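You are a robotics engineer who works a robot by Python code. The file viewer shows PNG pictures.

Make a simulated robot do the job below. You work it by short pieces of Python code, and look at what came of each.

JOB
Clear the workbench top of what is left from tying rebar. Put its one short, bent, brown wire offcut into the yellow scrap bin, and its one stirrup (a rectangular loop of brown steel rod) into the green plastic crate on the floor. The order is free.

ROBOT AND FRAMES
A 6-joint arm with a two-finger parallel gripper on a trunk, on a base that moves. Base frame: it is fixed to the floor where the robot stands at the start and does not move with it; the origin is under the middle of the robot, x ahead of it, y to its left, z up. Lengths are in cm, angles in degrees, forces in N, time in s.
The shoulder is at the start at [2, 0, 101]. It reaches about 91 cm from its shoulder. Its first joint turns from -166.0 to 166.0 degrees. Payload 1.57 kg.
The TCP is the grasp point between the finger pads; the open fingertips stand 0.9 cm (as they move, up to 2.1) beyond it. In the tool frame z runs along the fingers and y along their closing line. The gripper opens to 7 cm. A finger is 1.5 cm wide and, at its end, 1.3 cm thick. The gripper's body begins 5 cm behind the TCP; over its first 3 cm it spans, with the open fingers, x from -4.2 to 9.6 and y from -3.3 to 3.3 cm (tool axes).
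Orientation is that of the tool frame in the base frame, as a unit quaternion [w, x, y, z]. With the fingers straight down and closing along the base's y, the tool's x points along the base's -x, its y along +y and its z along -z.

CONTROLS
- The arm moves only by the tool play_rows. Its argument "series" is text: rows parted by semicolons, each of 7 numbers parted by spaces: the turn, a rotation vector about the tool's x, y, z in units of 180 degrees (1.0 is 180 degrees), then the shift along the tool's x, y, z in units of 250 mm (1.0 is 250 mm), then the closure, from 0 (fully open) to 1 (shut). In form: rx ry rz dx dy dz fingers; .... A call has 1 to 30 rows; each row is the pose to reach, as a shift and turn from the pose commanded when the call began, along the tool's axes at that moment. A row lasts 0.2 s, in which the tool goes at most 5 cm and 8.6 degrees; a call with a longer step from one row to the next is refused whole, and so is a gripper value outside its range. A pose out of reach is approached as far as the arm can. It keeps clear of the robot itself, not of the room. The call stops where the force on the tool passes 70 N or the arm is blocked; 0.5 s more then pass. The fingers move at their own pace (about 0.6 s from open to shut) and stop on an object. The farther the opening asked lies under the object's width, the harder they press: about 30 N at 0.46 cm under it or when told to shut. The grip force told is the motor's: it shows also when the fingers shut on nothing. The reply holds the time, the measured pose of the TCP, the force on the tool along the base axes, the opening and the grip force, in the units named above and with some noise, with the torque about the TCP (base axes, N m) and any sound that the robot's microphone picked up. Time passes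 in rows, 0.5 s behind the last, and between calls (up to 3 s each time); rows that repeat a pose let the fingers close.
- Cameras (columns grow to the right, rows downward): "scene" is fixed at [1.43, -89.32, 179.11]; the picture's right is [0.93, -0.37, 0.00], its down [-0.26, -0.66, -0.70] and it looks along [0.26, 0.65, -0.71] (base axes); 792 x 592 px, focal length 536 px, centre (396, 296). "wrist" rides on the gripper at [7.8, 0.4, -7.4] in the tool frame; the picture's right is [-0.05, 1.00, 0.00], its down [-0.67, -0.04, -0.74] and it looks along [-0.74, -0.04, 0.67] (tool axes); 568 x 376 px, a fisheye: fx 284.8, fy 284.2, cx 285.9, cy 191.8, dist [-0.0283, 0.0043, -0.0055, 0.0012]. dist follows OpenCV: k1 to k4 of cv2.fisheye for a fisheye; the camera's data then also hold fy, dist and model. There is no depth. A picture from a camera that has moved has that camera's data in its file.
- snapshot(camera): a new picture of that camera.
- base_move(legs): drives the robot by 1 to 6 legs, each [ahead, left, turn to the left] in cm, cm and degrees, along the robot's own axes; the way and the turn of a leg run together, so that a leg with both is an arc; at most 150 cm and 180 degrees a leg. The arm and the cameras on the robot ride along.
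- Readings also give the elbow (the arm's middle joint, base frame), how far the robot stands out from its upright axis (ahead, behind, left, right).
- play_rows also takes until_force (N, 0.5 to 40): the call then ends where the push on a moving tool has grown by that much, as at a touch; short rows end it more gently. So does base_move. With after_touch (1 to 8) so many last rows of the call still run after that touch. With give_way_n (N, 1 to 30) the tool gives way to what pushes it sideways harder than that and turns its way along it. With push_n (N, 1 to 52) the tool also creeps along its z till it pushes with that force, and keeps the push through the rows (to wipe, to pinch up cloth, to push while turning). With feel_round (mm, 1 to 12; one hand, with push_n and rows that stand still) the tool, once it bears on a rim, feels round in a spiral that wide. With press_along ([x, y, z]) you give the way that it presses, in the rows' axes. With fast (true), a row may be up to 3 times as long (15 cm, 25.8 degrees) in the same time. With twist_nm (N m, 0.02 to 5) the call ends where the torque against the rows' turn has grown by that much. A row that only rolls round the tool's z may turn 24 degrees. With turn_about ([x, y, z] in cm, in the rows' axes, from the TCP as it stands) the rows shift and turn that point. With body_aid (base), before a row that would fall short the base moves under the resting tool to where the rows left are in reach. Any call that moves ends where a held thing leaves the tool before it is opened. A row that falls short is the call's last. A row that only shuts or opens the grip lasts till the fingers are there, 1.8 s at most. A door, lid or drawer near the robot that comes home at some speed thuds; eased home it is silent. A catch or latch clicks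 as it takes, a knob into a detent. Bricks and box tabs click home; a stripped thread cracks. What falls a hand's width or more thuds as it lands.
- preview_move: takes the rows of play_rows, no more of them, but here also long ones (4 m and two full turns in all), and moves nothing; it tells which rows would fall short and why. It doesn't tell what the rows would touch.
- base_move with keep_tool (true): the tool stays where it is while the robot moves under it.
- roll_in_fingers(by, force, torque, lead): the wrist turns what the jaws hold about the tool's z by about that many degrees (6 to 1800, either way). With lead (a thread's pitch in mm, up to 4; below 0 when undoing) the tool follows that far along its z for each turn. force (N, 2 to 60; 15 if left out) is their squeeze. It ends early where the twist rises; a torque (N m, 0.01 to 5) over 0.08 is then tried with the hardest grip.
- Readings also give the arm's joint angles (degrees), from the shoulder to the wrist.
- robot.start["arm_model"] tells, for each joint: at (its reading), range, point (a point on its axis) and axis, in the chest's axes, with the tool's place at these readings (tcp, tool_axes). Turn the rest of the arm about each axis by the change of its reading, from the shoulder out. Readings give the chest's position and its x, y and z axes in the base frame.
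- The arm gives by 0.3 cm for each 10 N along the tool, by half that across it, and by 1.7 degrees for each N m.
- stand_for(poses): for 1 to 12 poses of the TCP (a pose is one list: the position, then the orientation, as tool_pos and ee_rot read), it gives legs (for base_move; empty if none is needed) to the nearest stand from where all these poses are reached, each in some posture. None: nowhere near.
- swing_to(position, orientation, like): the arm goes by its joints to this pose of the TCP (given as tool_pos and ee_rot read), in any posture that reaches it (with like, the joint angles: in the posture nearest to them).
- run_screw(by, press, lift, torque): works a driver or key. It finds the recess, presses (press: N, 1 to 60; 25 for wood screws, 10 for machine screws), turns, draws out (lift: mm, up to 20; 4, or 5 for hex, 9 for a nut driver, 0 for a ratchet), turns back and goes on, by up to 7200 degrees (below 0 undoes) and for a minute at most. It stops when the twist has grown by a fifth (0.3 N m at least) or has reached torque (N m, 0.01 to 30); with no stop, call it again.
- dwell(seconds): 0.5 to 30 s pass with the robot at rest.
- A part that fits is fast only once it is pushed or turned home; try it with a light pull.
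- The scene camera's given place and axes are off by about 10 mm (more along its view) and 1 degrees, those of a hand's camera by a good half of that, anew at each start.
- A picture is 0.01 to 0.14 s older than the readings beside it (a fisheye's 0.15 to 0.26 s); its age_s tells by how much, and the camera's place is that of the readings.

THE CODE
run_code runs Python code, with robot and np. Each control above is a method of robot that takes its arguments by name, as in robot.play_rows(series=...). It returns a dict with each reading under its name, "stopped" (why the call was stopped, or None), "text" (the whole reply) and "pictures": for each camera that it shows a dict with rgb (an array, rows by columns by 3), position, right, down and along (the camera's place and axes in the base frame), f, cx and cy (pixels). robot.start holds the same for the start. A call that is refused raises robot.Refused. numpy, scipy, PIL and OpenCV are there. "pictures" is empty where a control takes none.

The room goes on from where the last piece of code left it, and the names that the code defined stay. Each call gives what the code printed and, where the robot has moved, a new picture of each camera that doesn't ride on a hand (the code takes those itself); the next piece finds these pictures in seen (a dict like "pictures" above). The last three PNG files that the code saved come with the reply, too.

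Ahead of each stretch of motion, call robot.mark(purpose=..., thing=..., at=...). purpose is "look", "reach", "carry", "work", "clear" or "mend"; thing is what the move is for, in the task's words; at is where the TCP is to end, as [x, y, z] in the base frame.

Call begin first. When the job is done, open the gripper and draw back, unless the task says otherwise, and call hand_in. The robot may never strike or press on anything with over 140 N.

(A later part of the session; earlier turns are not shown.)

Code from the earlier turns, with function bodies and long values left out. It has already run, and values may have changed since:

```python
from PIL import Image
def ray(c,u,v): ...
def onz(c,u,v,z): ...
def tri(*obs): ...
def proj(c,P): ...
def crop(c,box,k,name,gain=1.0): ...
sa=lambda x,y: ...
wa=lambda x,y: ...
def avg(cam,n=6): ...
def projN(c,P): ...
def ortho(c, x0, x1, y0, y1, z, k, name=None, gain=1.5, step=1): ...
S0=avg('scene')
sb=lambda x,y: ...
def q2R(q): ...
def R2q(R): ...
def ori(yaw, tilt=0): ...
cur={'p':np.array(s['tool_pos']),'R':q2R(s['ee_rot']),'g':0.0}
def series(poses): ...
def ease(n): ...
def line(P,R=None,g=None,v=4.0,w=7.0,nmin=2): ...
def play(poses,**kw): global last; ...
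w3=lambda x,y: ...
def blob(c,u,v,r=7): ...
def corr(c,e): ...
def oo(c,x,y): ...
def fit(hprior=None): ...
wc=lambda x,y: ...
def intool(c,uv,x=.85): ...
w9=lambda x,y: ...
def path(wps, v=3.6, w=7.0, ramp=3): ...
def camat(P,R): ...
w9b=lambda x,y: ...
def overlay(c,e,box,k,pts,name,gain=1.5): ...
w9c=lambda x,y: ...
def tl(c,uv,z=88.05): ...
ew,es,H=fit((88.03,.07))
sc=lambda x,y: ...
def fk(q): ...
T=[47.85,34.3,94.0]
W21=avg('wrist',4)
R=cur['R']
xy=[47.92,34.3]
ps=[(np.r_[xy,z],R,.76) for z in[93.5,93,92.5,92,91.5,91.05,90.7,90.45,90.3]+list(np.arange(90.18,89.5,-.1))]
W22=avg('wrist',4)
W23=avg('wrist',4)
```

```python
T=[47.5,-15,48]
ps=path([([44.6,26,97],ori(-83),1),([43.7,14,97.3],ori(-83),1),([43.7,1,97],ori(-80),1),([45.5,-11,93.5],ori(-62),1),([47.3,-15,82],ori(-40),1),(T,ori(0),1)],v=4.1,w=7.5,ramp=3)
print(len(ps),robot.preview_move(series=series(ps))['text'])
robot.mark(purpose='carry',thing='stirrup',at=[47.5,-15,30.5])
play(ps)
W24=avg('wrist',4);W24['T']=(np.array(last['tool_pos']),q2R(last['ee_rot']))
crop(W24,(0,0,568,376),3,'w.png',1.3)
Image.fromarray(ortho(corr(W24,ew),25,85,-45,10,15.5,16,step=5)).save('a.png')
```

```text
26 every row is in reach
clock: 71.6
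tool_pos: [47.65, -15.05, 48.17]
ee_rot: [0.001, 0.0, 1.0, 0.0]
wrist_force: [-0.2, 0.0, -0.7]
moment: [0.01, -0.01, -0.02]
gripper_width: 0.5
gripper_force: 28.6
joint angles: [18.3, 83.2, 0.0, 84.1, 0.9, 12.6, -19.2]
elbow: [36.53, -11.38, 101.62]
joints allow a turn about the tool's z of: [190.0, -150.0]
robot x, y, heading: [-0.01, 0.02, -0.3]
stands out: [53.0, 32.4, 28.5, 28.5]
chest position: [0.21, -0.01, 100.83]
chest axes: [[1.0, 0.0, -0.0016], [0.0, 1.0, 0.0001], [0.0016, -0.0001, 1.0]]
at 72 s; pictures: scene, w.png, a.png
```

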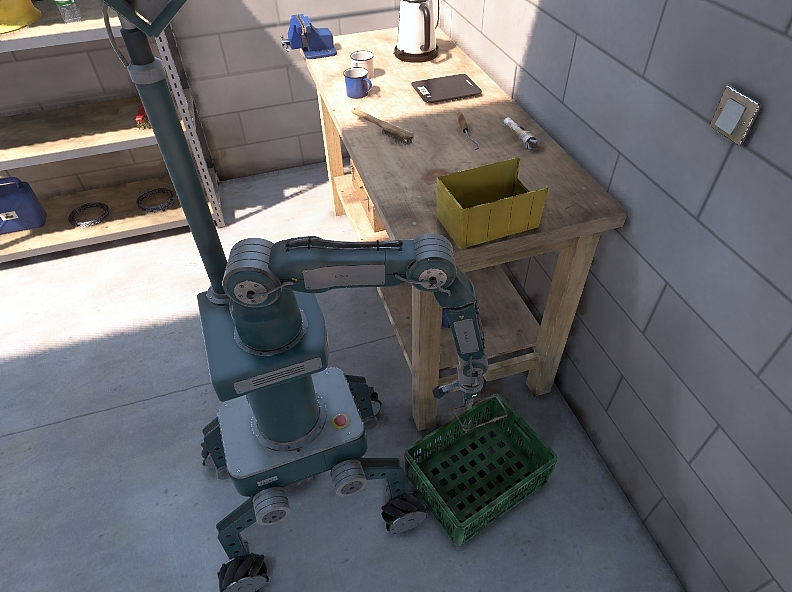

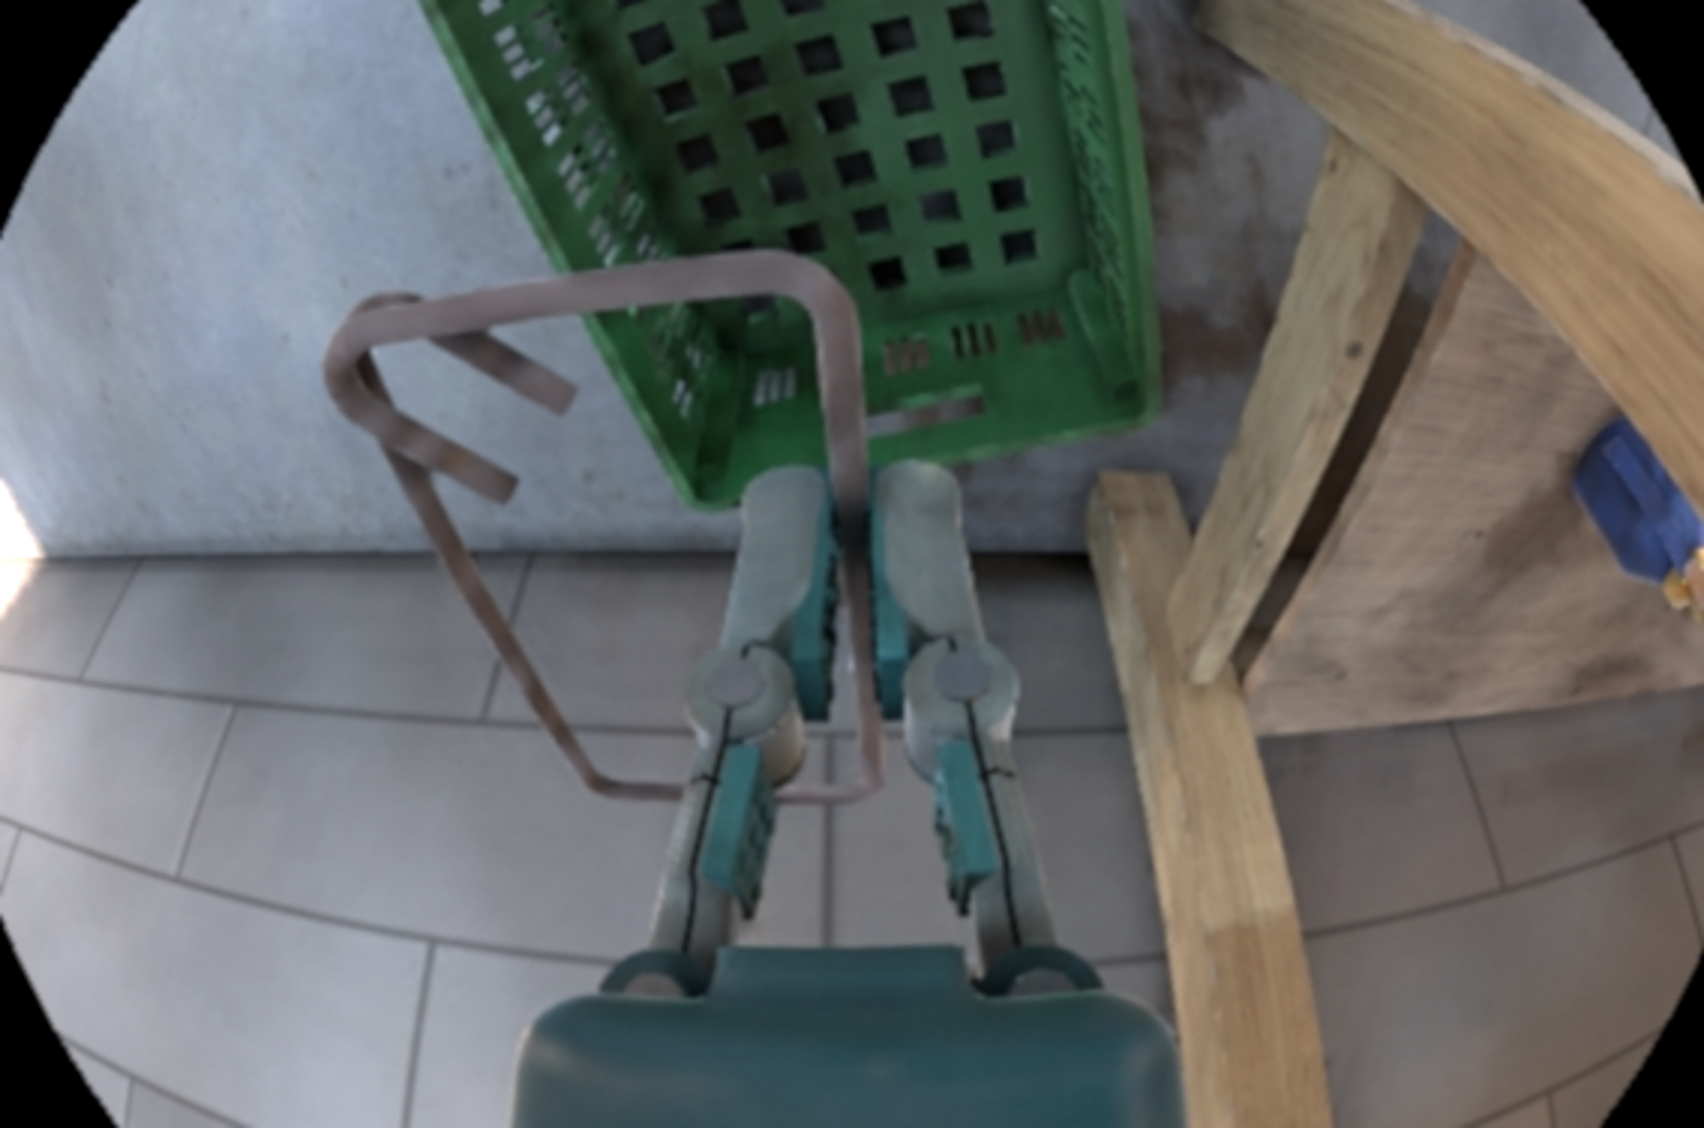

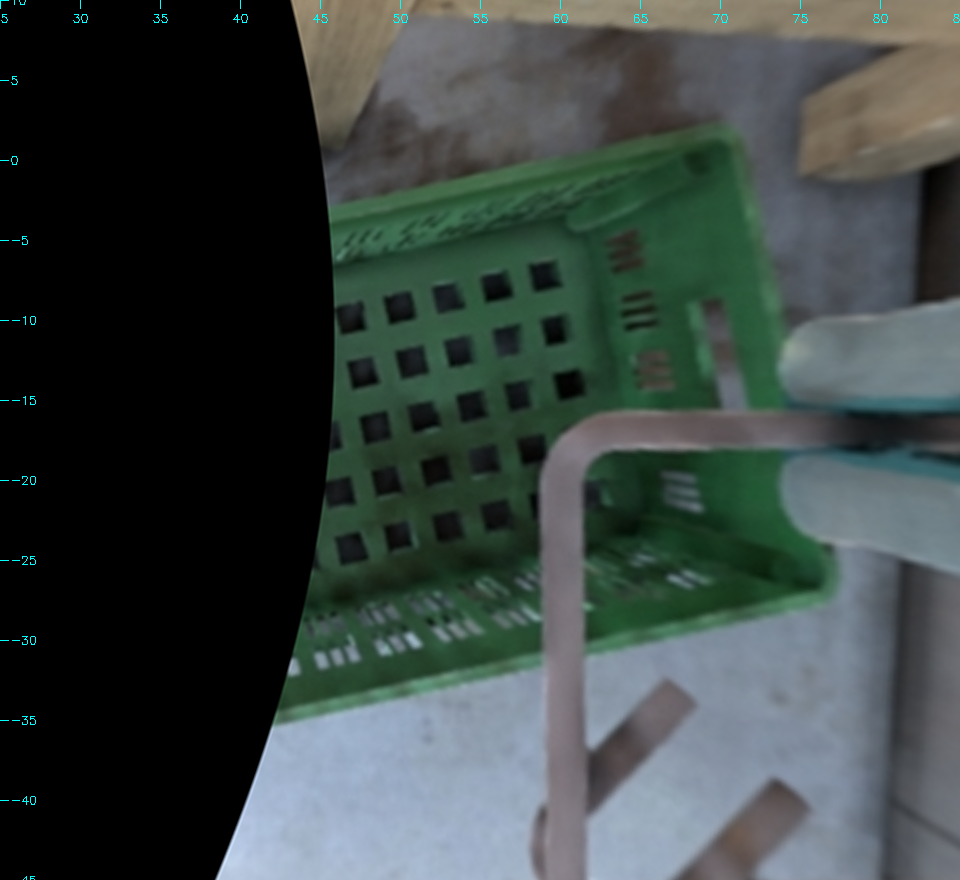

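```python
T=np.array([46.3,-15,29.7])
ps=line(T,ori(5),1,v=3.6)
pv=robot.preview_move(series=series(ps))['text'];print(len(ps),pv)
if 'every row' in pv:
    robot.mark(purpose='carry',thing='stirrup',at=list(map(float,T)))
    play(ps)
    W25=avg('wrist',3);crop(W25,(0,0,568,376),2,'w.png',1.3)
```

```text
9 every row is in reach
clock: 73.8
tool_pos: [46.49, -14.93, 29.64]
ee_rot: [0.0, -0.044, 0.999, 0.003]
wrist_force: [0.3, -0.1, -0.8]
moment: [0.03, 0.0, -0.04]
gripper_width: 0.5
gripper_force: 28.2
joint angles: [18.8, 117.2, 0.0, 41.8, 0.9, 21.0, -24.5]
elbow: [30.76, -9.95, 81.11]
joints allow a turn about the tool's z of: [190.0, -150.0]
robot x, y, heading: [-0.01, 0.02, -0.3]
stands out: [52.0, 32.4, 28.5, 28.5]
chest position: [0.2, -0.0, 100.83]
chest axes: [[1.0, 0.0, -0.0015], [0.0, 1.0, 0.0], [0.0015, 0.0, 1.0]]
at 74 s; pictures: scene, w.png
```

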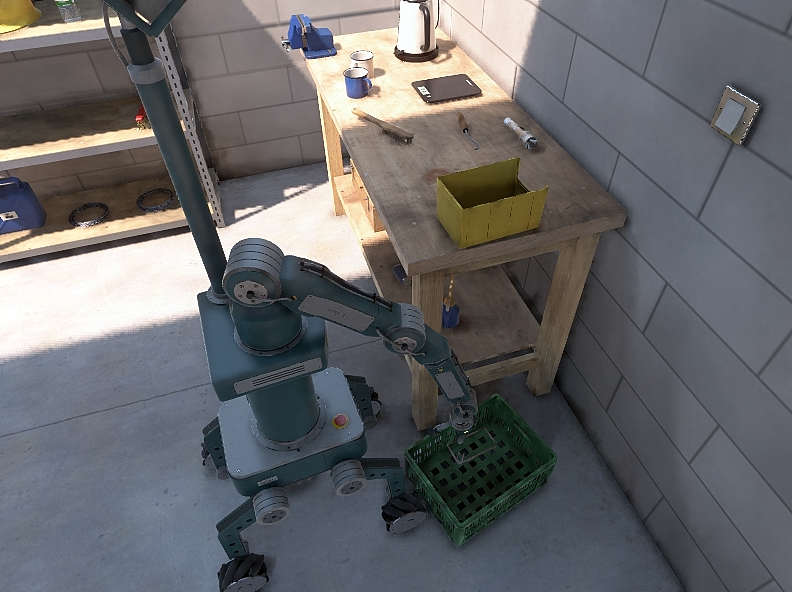

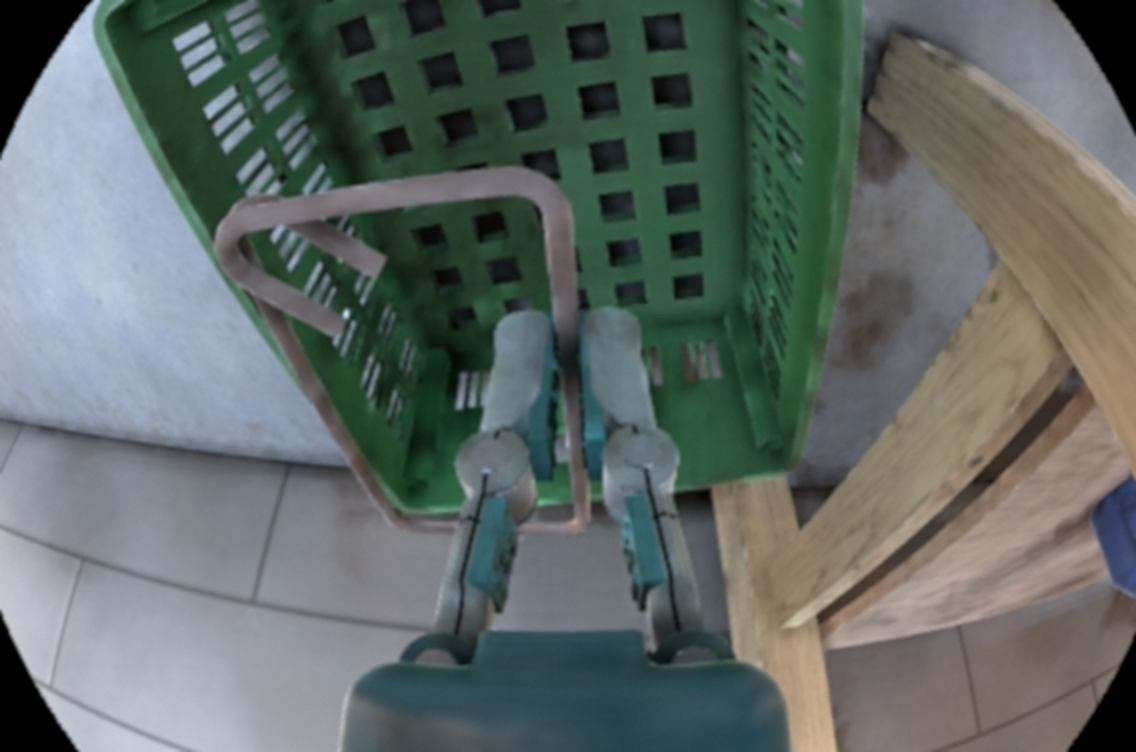

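```python
R=cur['R'];q=cur['p'].copy()
robot.mark(purpose='clear',thing='stirrup',at=list(map(float,q)))
play([(q,R,.55),(q,R,.55),(q,R,.55)])
W26=avg('wrist',3);crop(W26,(0,0,568,376),3,'w.png',1.5)
```

```text
clock: 74.7
tool_pos: [46.53, -14.93, 29.59]
ee_rot: [0.0, -0.044, 0.999, 0.003]
wrist_force: [-0.5, 0.6, -0.3]
mean force: [0.13, -0.07, -0.06]
moment: [-0.01, 0.02, 0.0]
gripper_width: 3.19
gripper_force: 0.0
joint angles: [18.8, 117.5, 0.0, 41.3, 0.8, 21.3, -24.5]
elbow: [30.8, -10.1, 80.94]
joints allow a turn about the tool's z of: [190.0, -150.0]
robot x, y, heading: [-0.01, 0.02, -0.3]
stands out: [52.1, 32.4, 28.5, 28.5]
chest position: [0.19, -0.0, 100.83]
chest axes: [[1.0, 0.0, -0.0015], [0.0, 1.0, 0.0], [0.0015, 0.0, 1.0]]
heard: thud
at 75 s; pictures: scene, w.png
```

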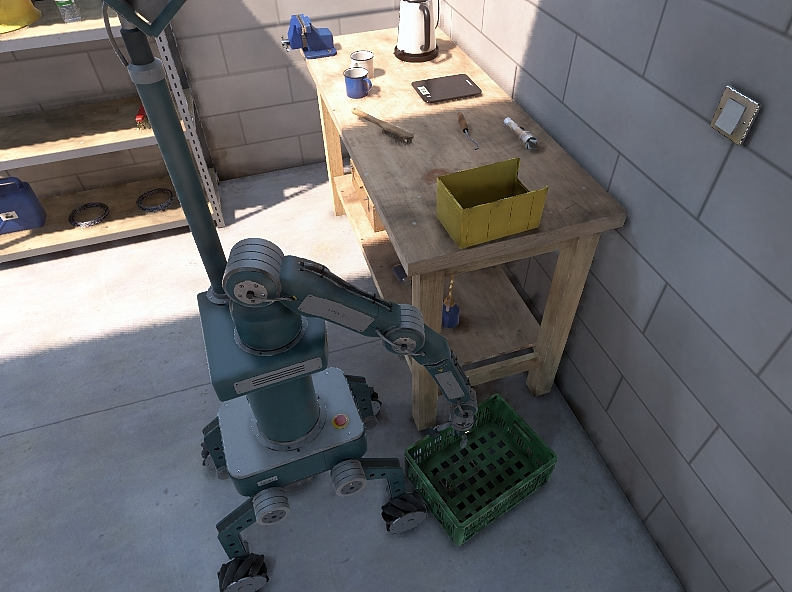

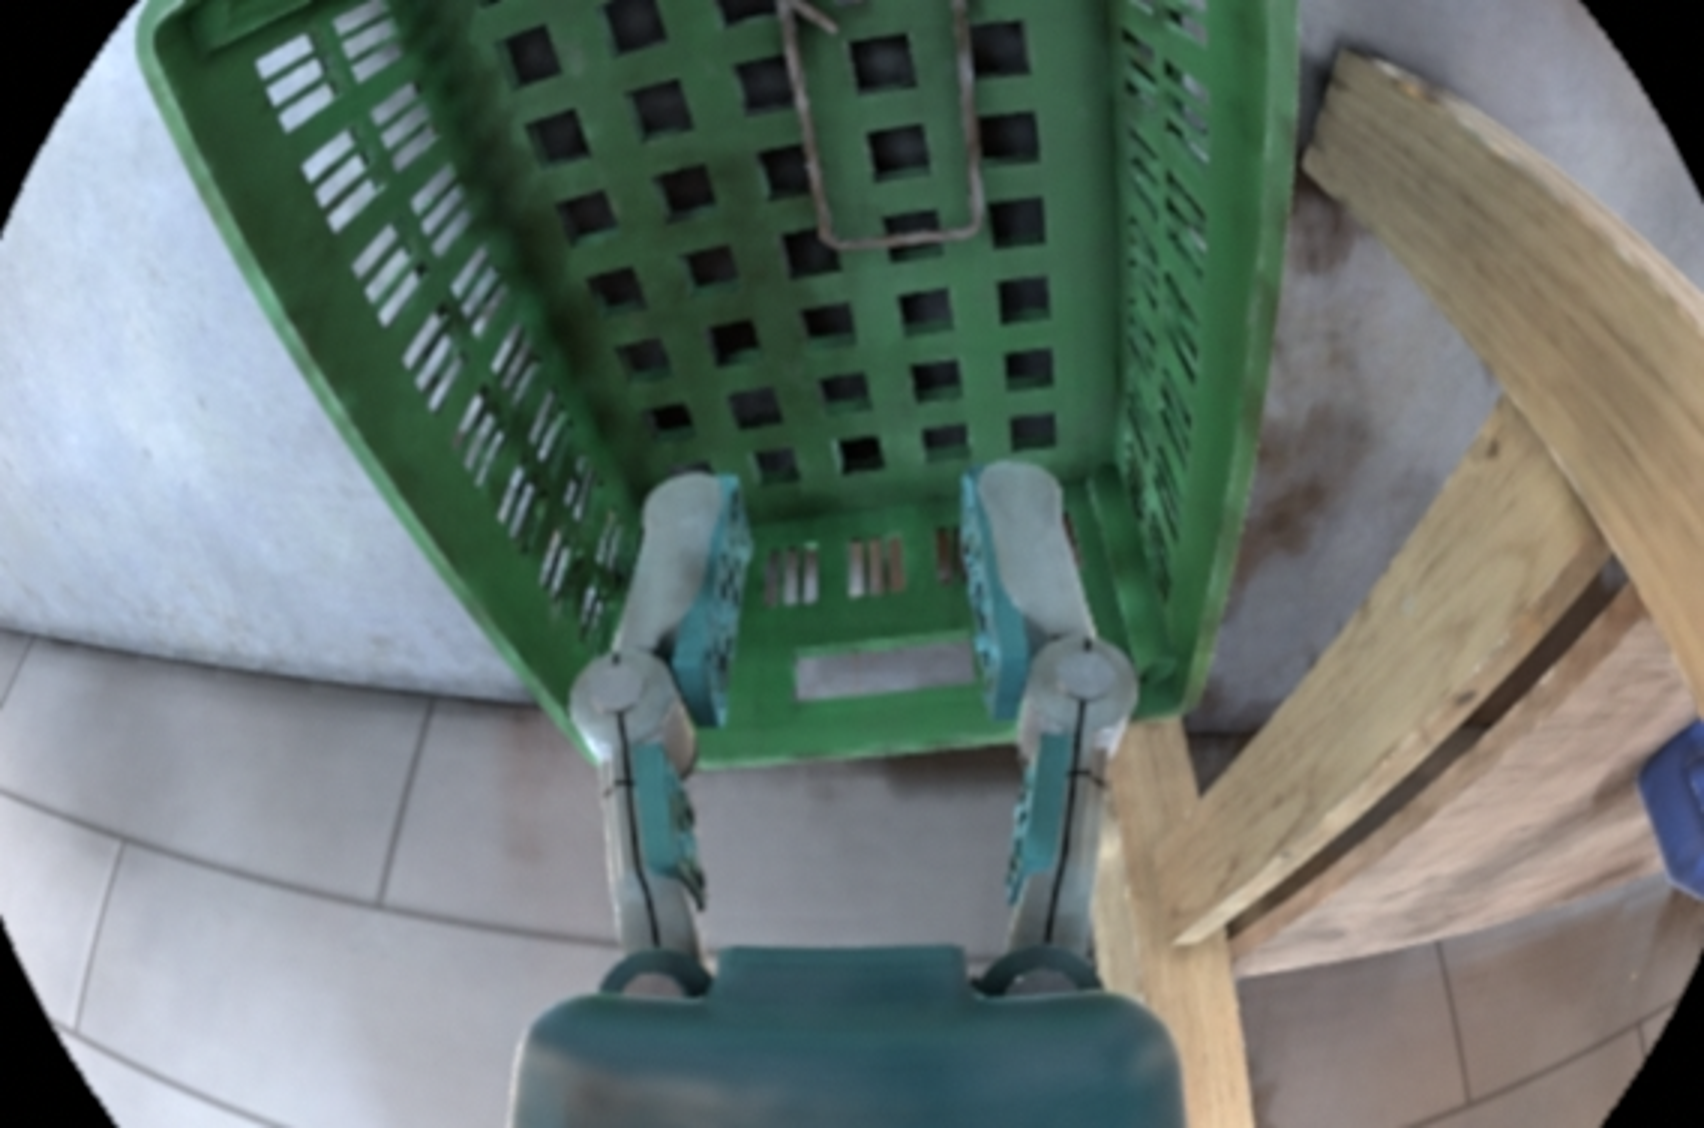

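```python
T=[44,-16,55]
robot.mark(purpose='clear',thing='stirrup',at=T)
play(line(T,R,0.0,v=4.2))
S9=avg('scene',6)
crop(S9,(390,385,570,555),6,'a.png',2.0)
box=(290,0,640,290)
Image.fromarray(np.hstack([np.array(Image.fromarray(c['rgb'].astype(np.uint8)).crop(box).resize((875,725),Image.BICUBIC)) for c in(S0,S9)])).save('b.png')
```

```text
clock: 77.1
tool_pos: [44.18, -16.04, 55.09]
ee_rot: [0.002, -0.043, 0.999, 0.002]
wrist_force: [0.2, 0.3, 0.4]
moment: [0.03, -0.04, 0.02]
gripper_width: 6.91
gripper_force: 0.0
joint angles: [20.9, 71.1, 0.0, 99.7, 1.4, 9.0, -27.3]
elbow: [35.18, -12.63, 109.22]
joints allow a turn about the tool's z of: [200.0, -150.0]
robot x, y, heading: [-0.01, 0.02, -0.3]
stands out: [49.4, 32.4, 28.5, 28.5]
chest position: [0.19, -0.01, 100.83]
chest axes: [[1.0, 0.0, -0.0015], [0.0, 1.0, 0.0001], [0.0015, -0.0001, 1.0]]
at 77 s; pictures: scene, a.png, b.png
```

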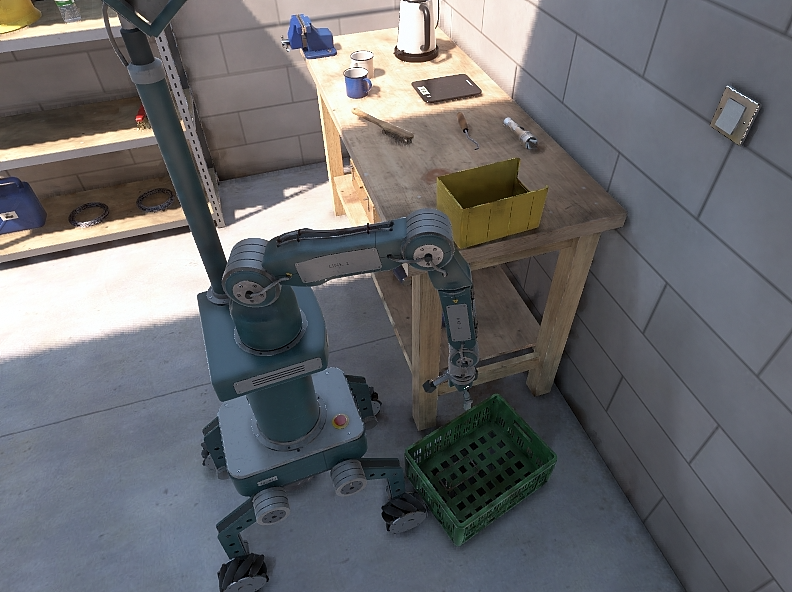

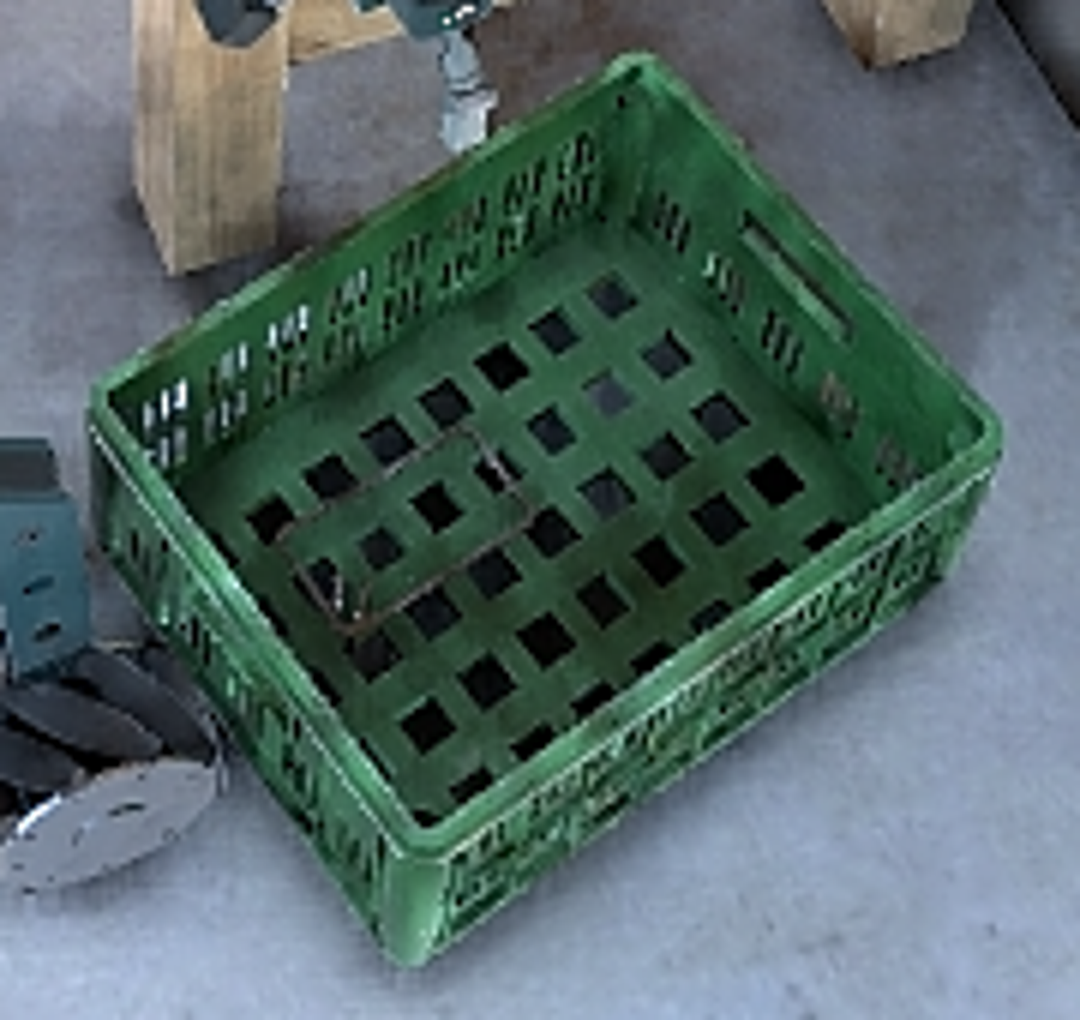

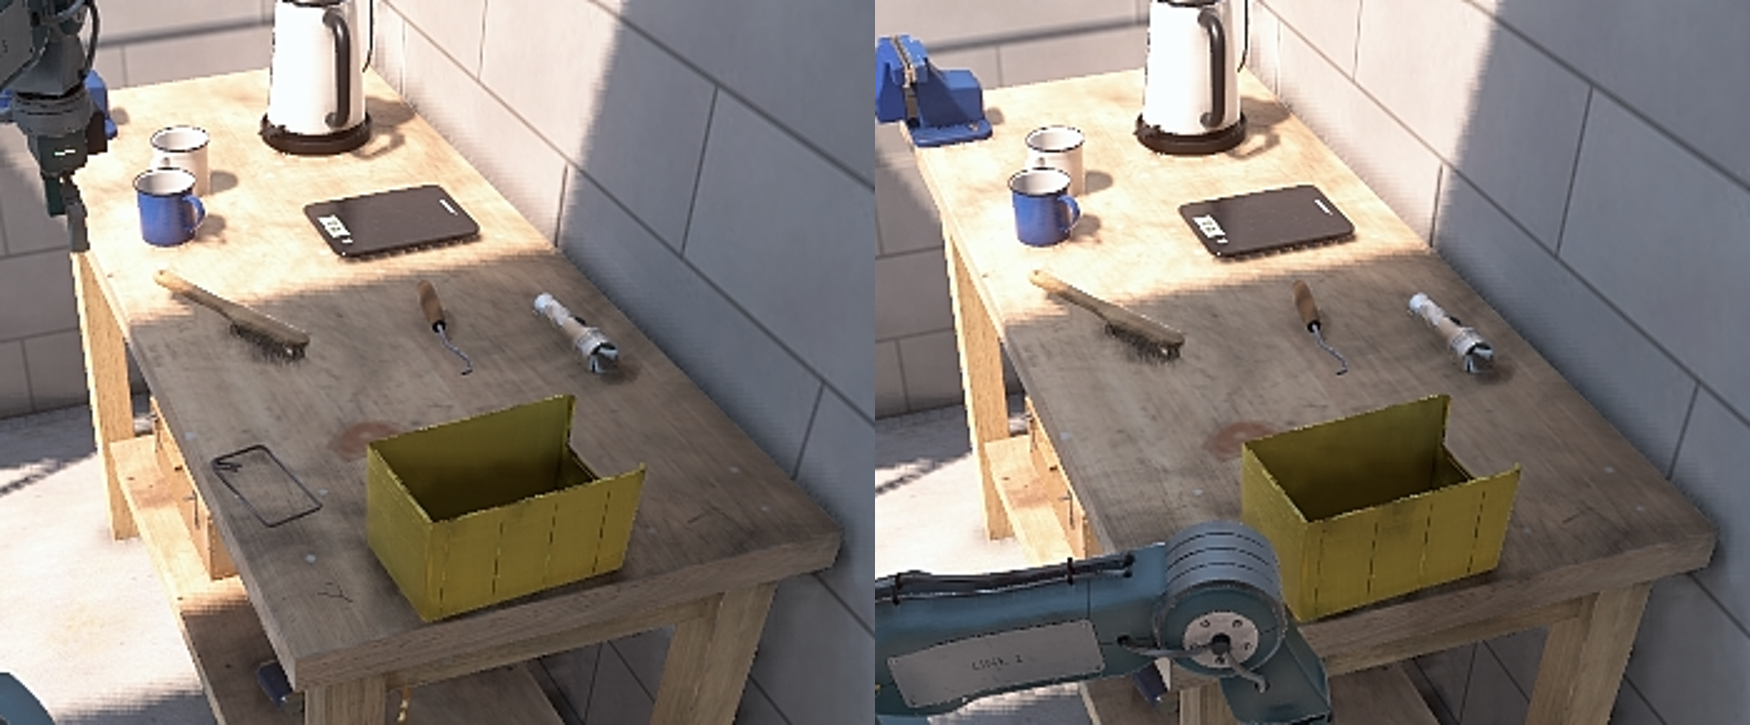

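Request:
hand_in()

```text
Handed in.
```

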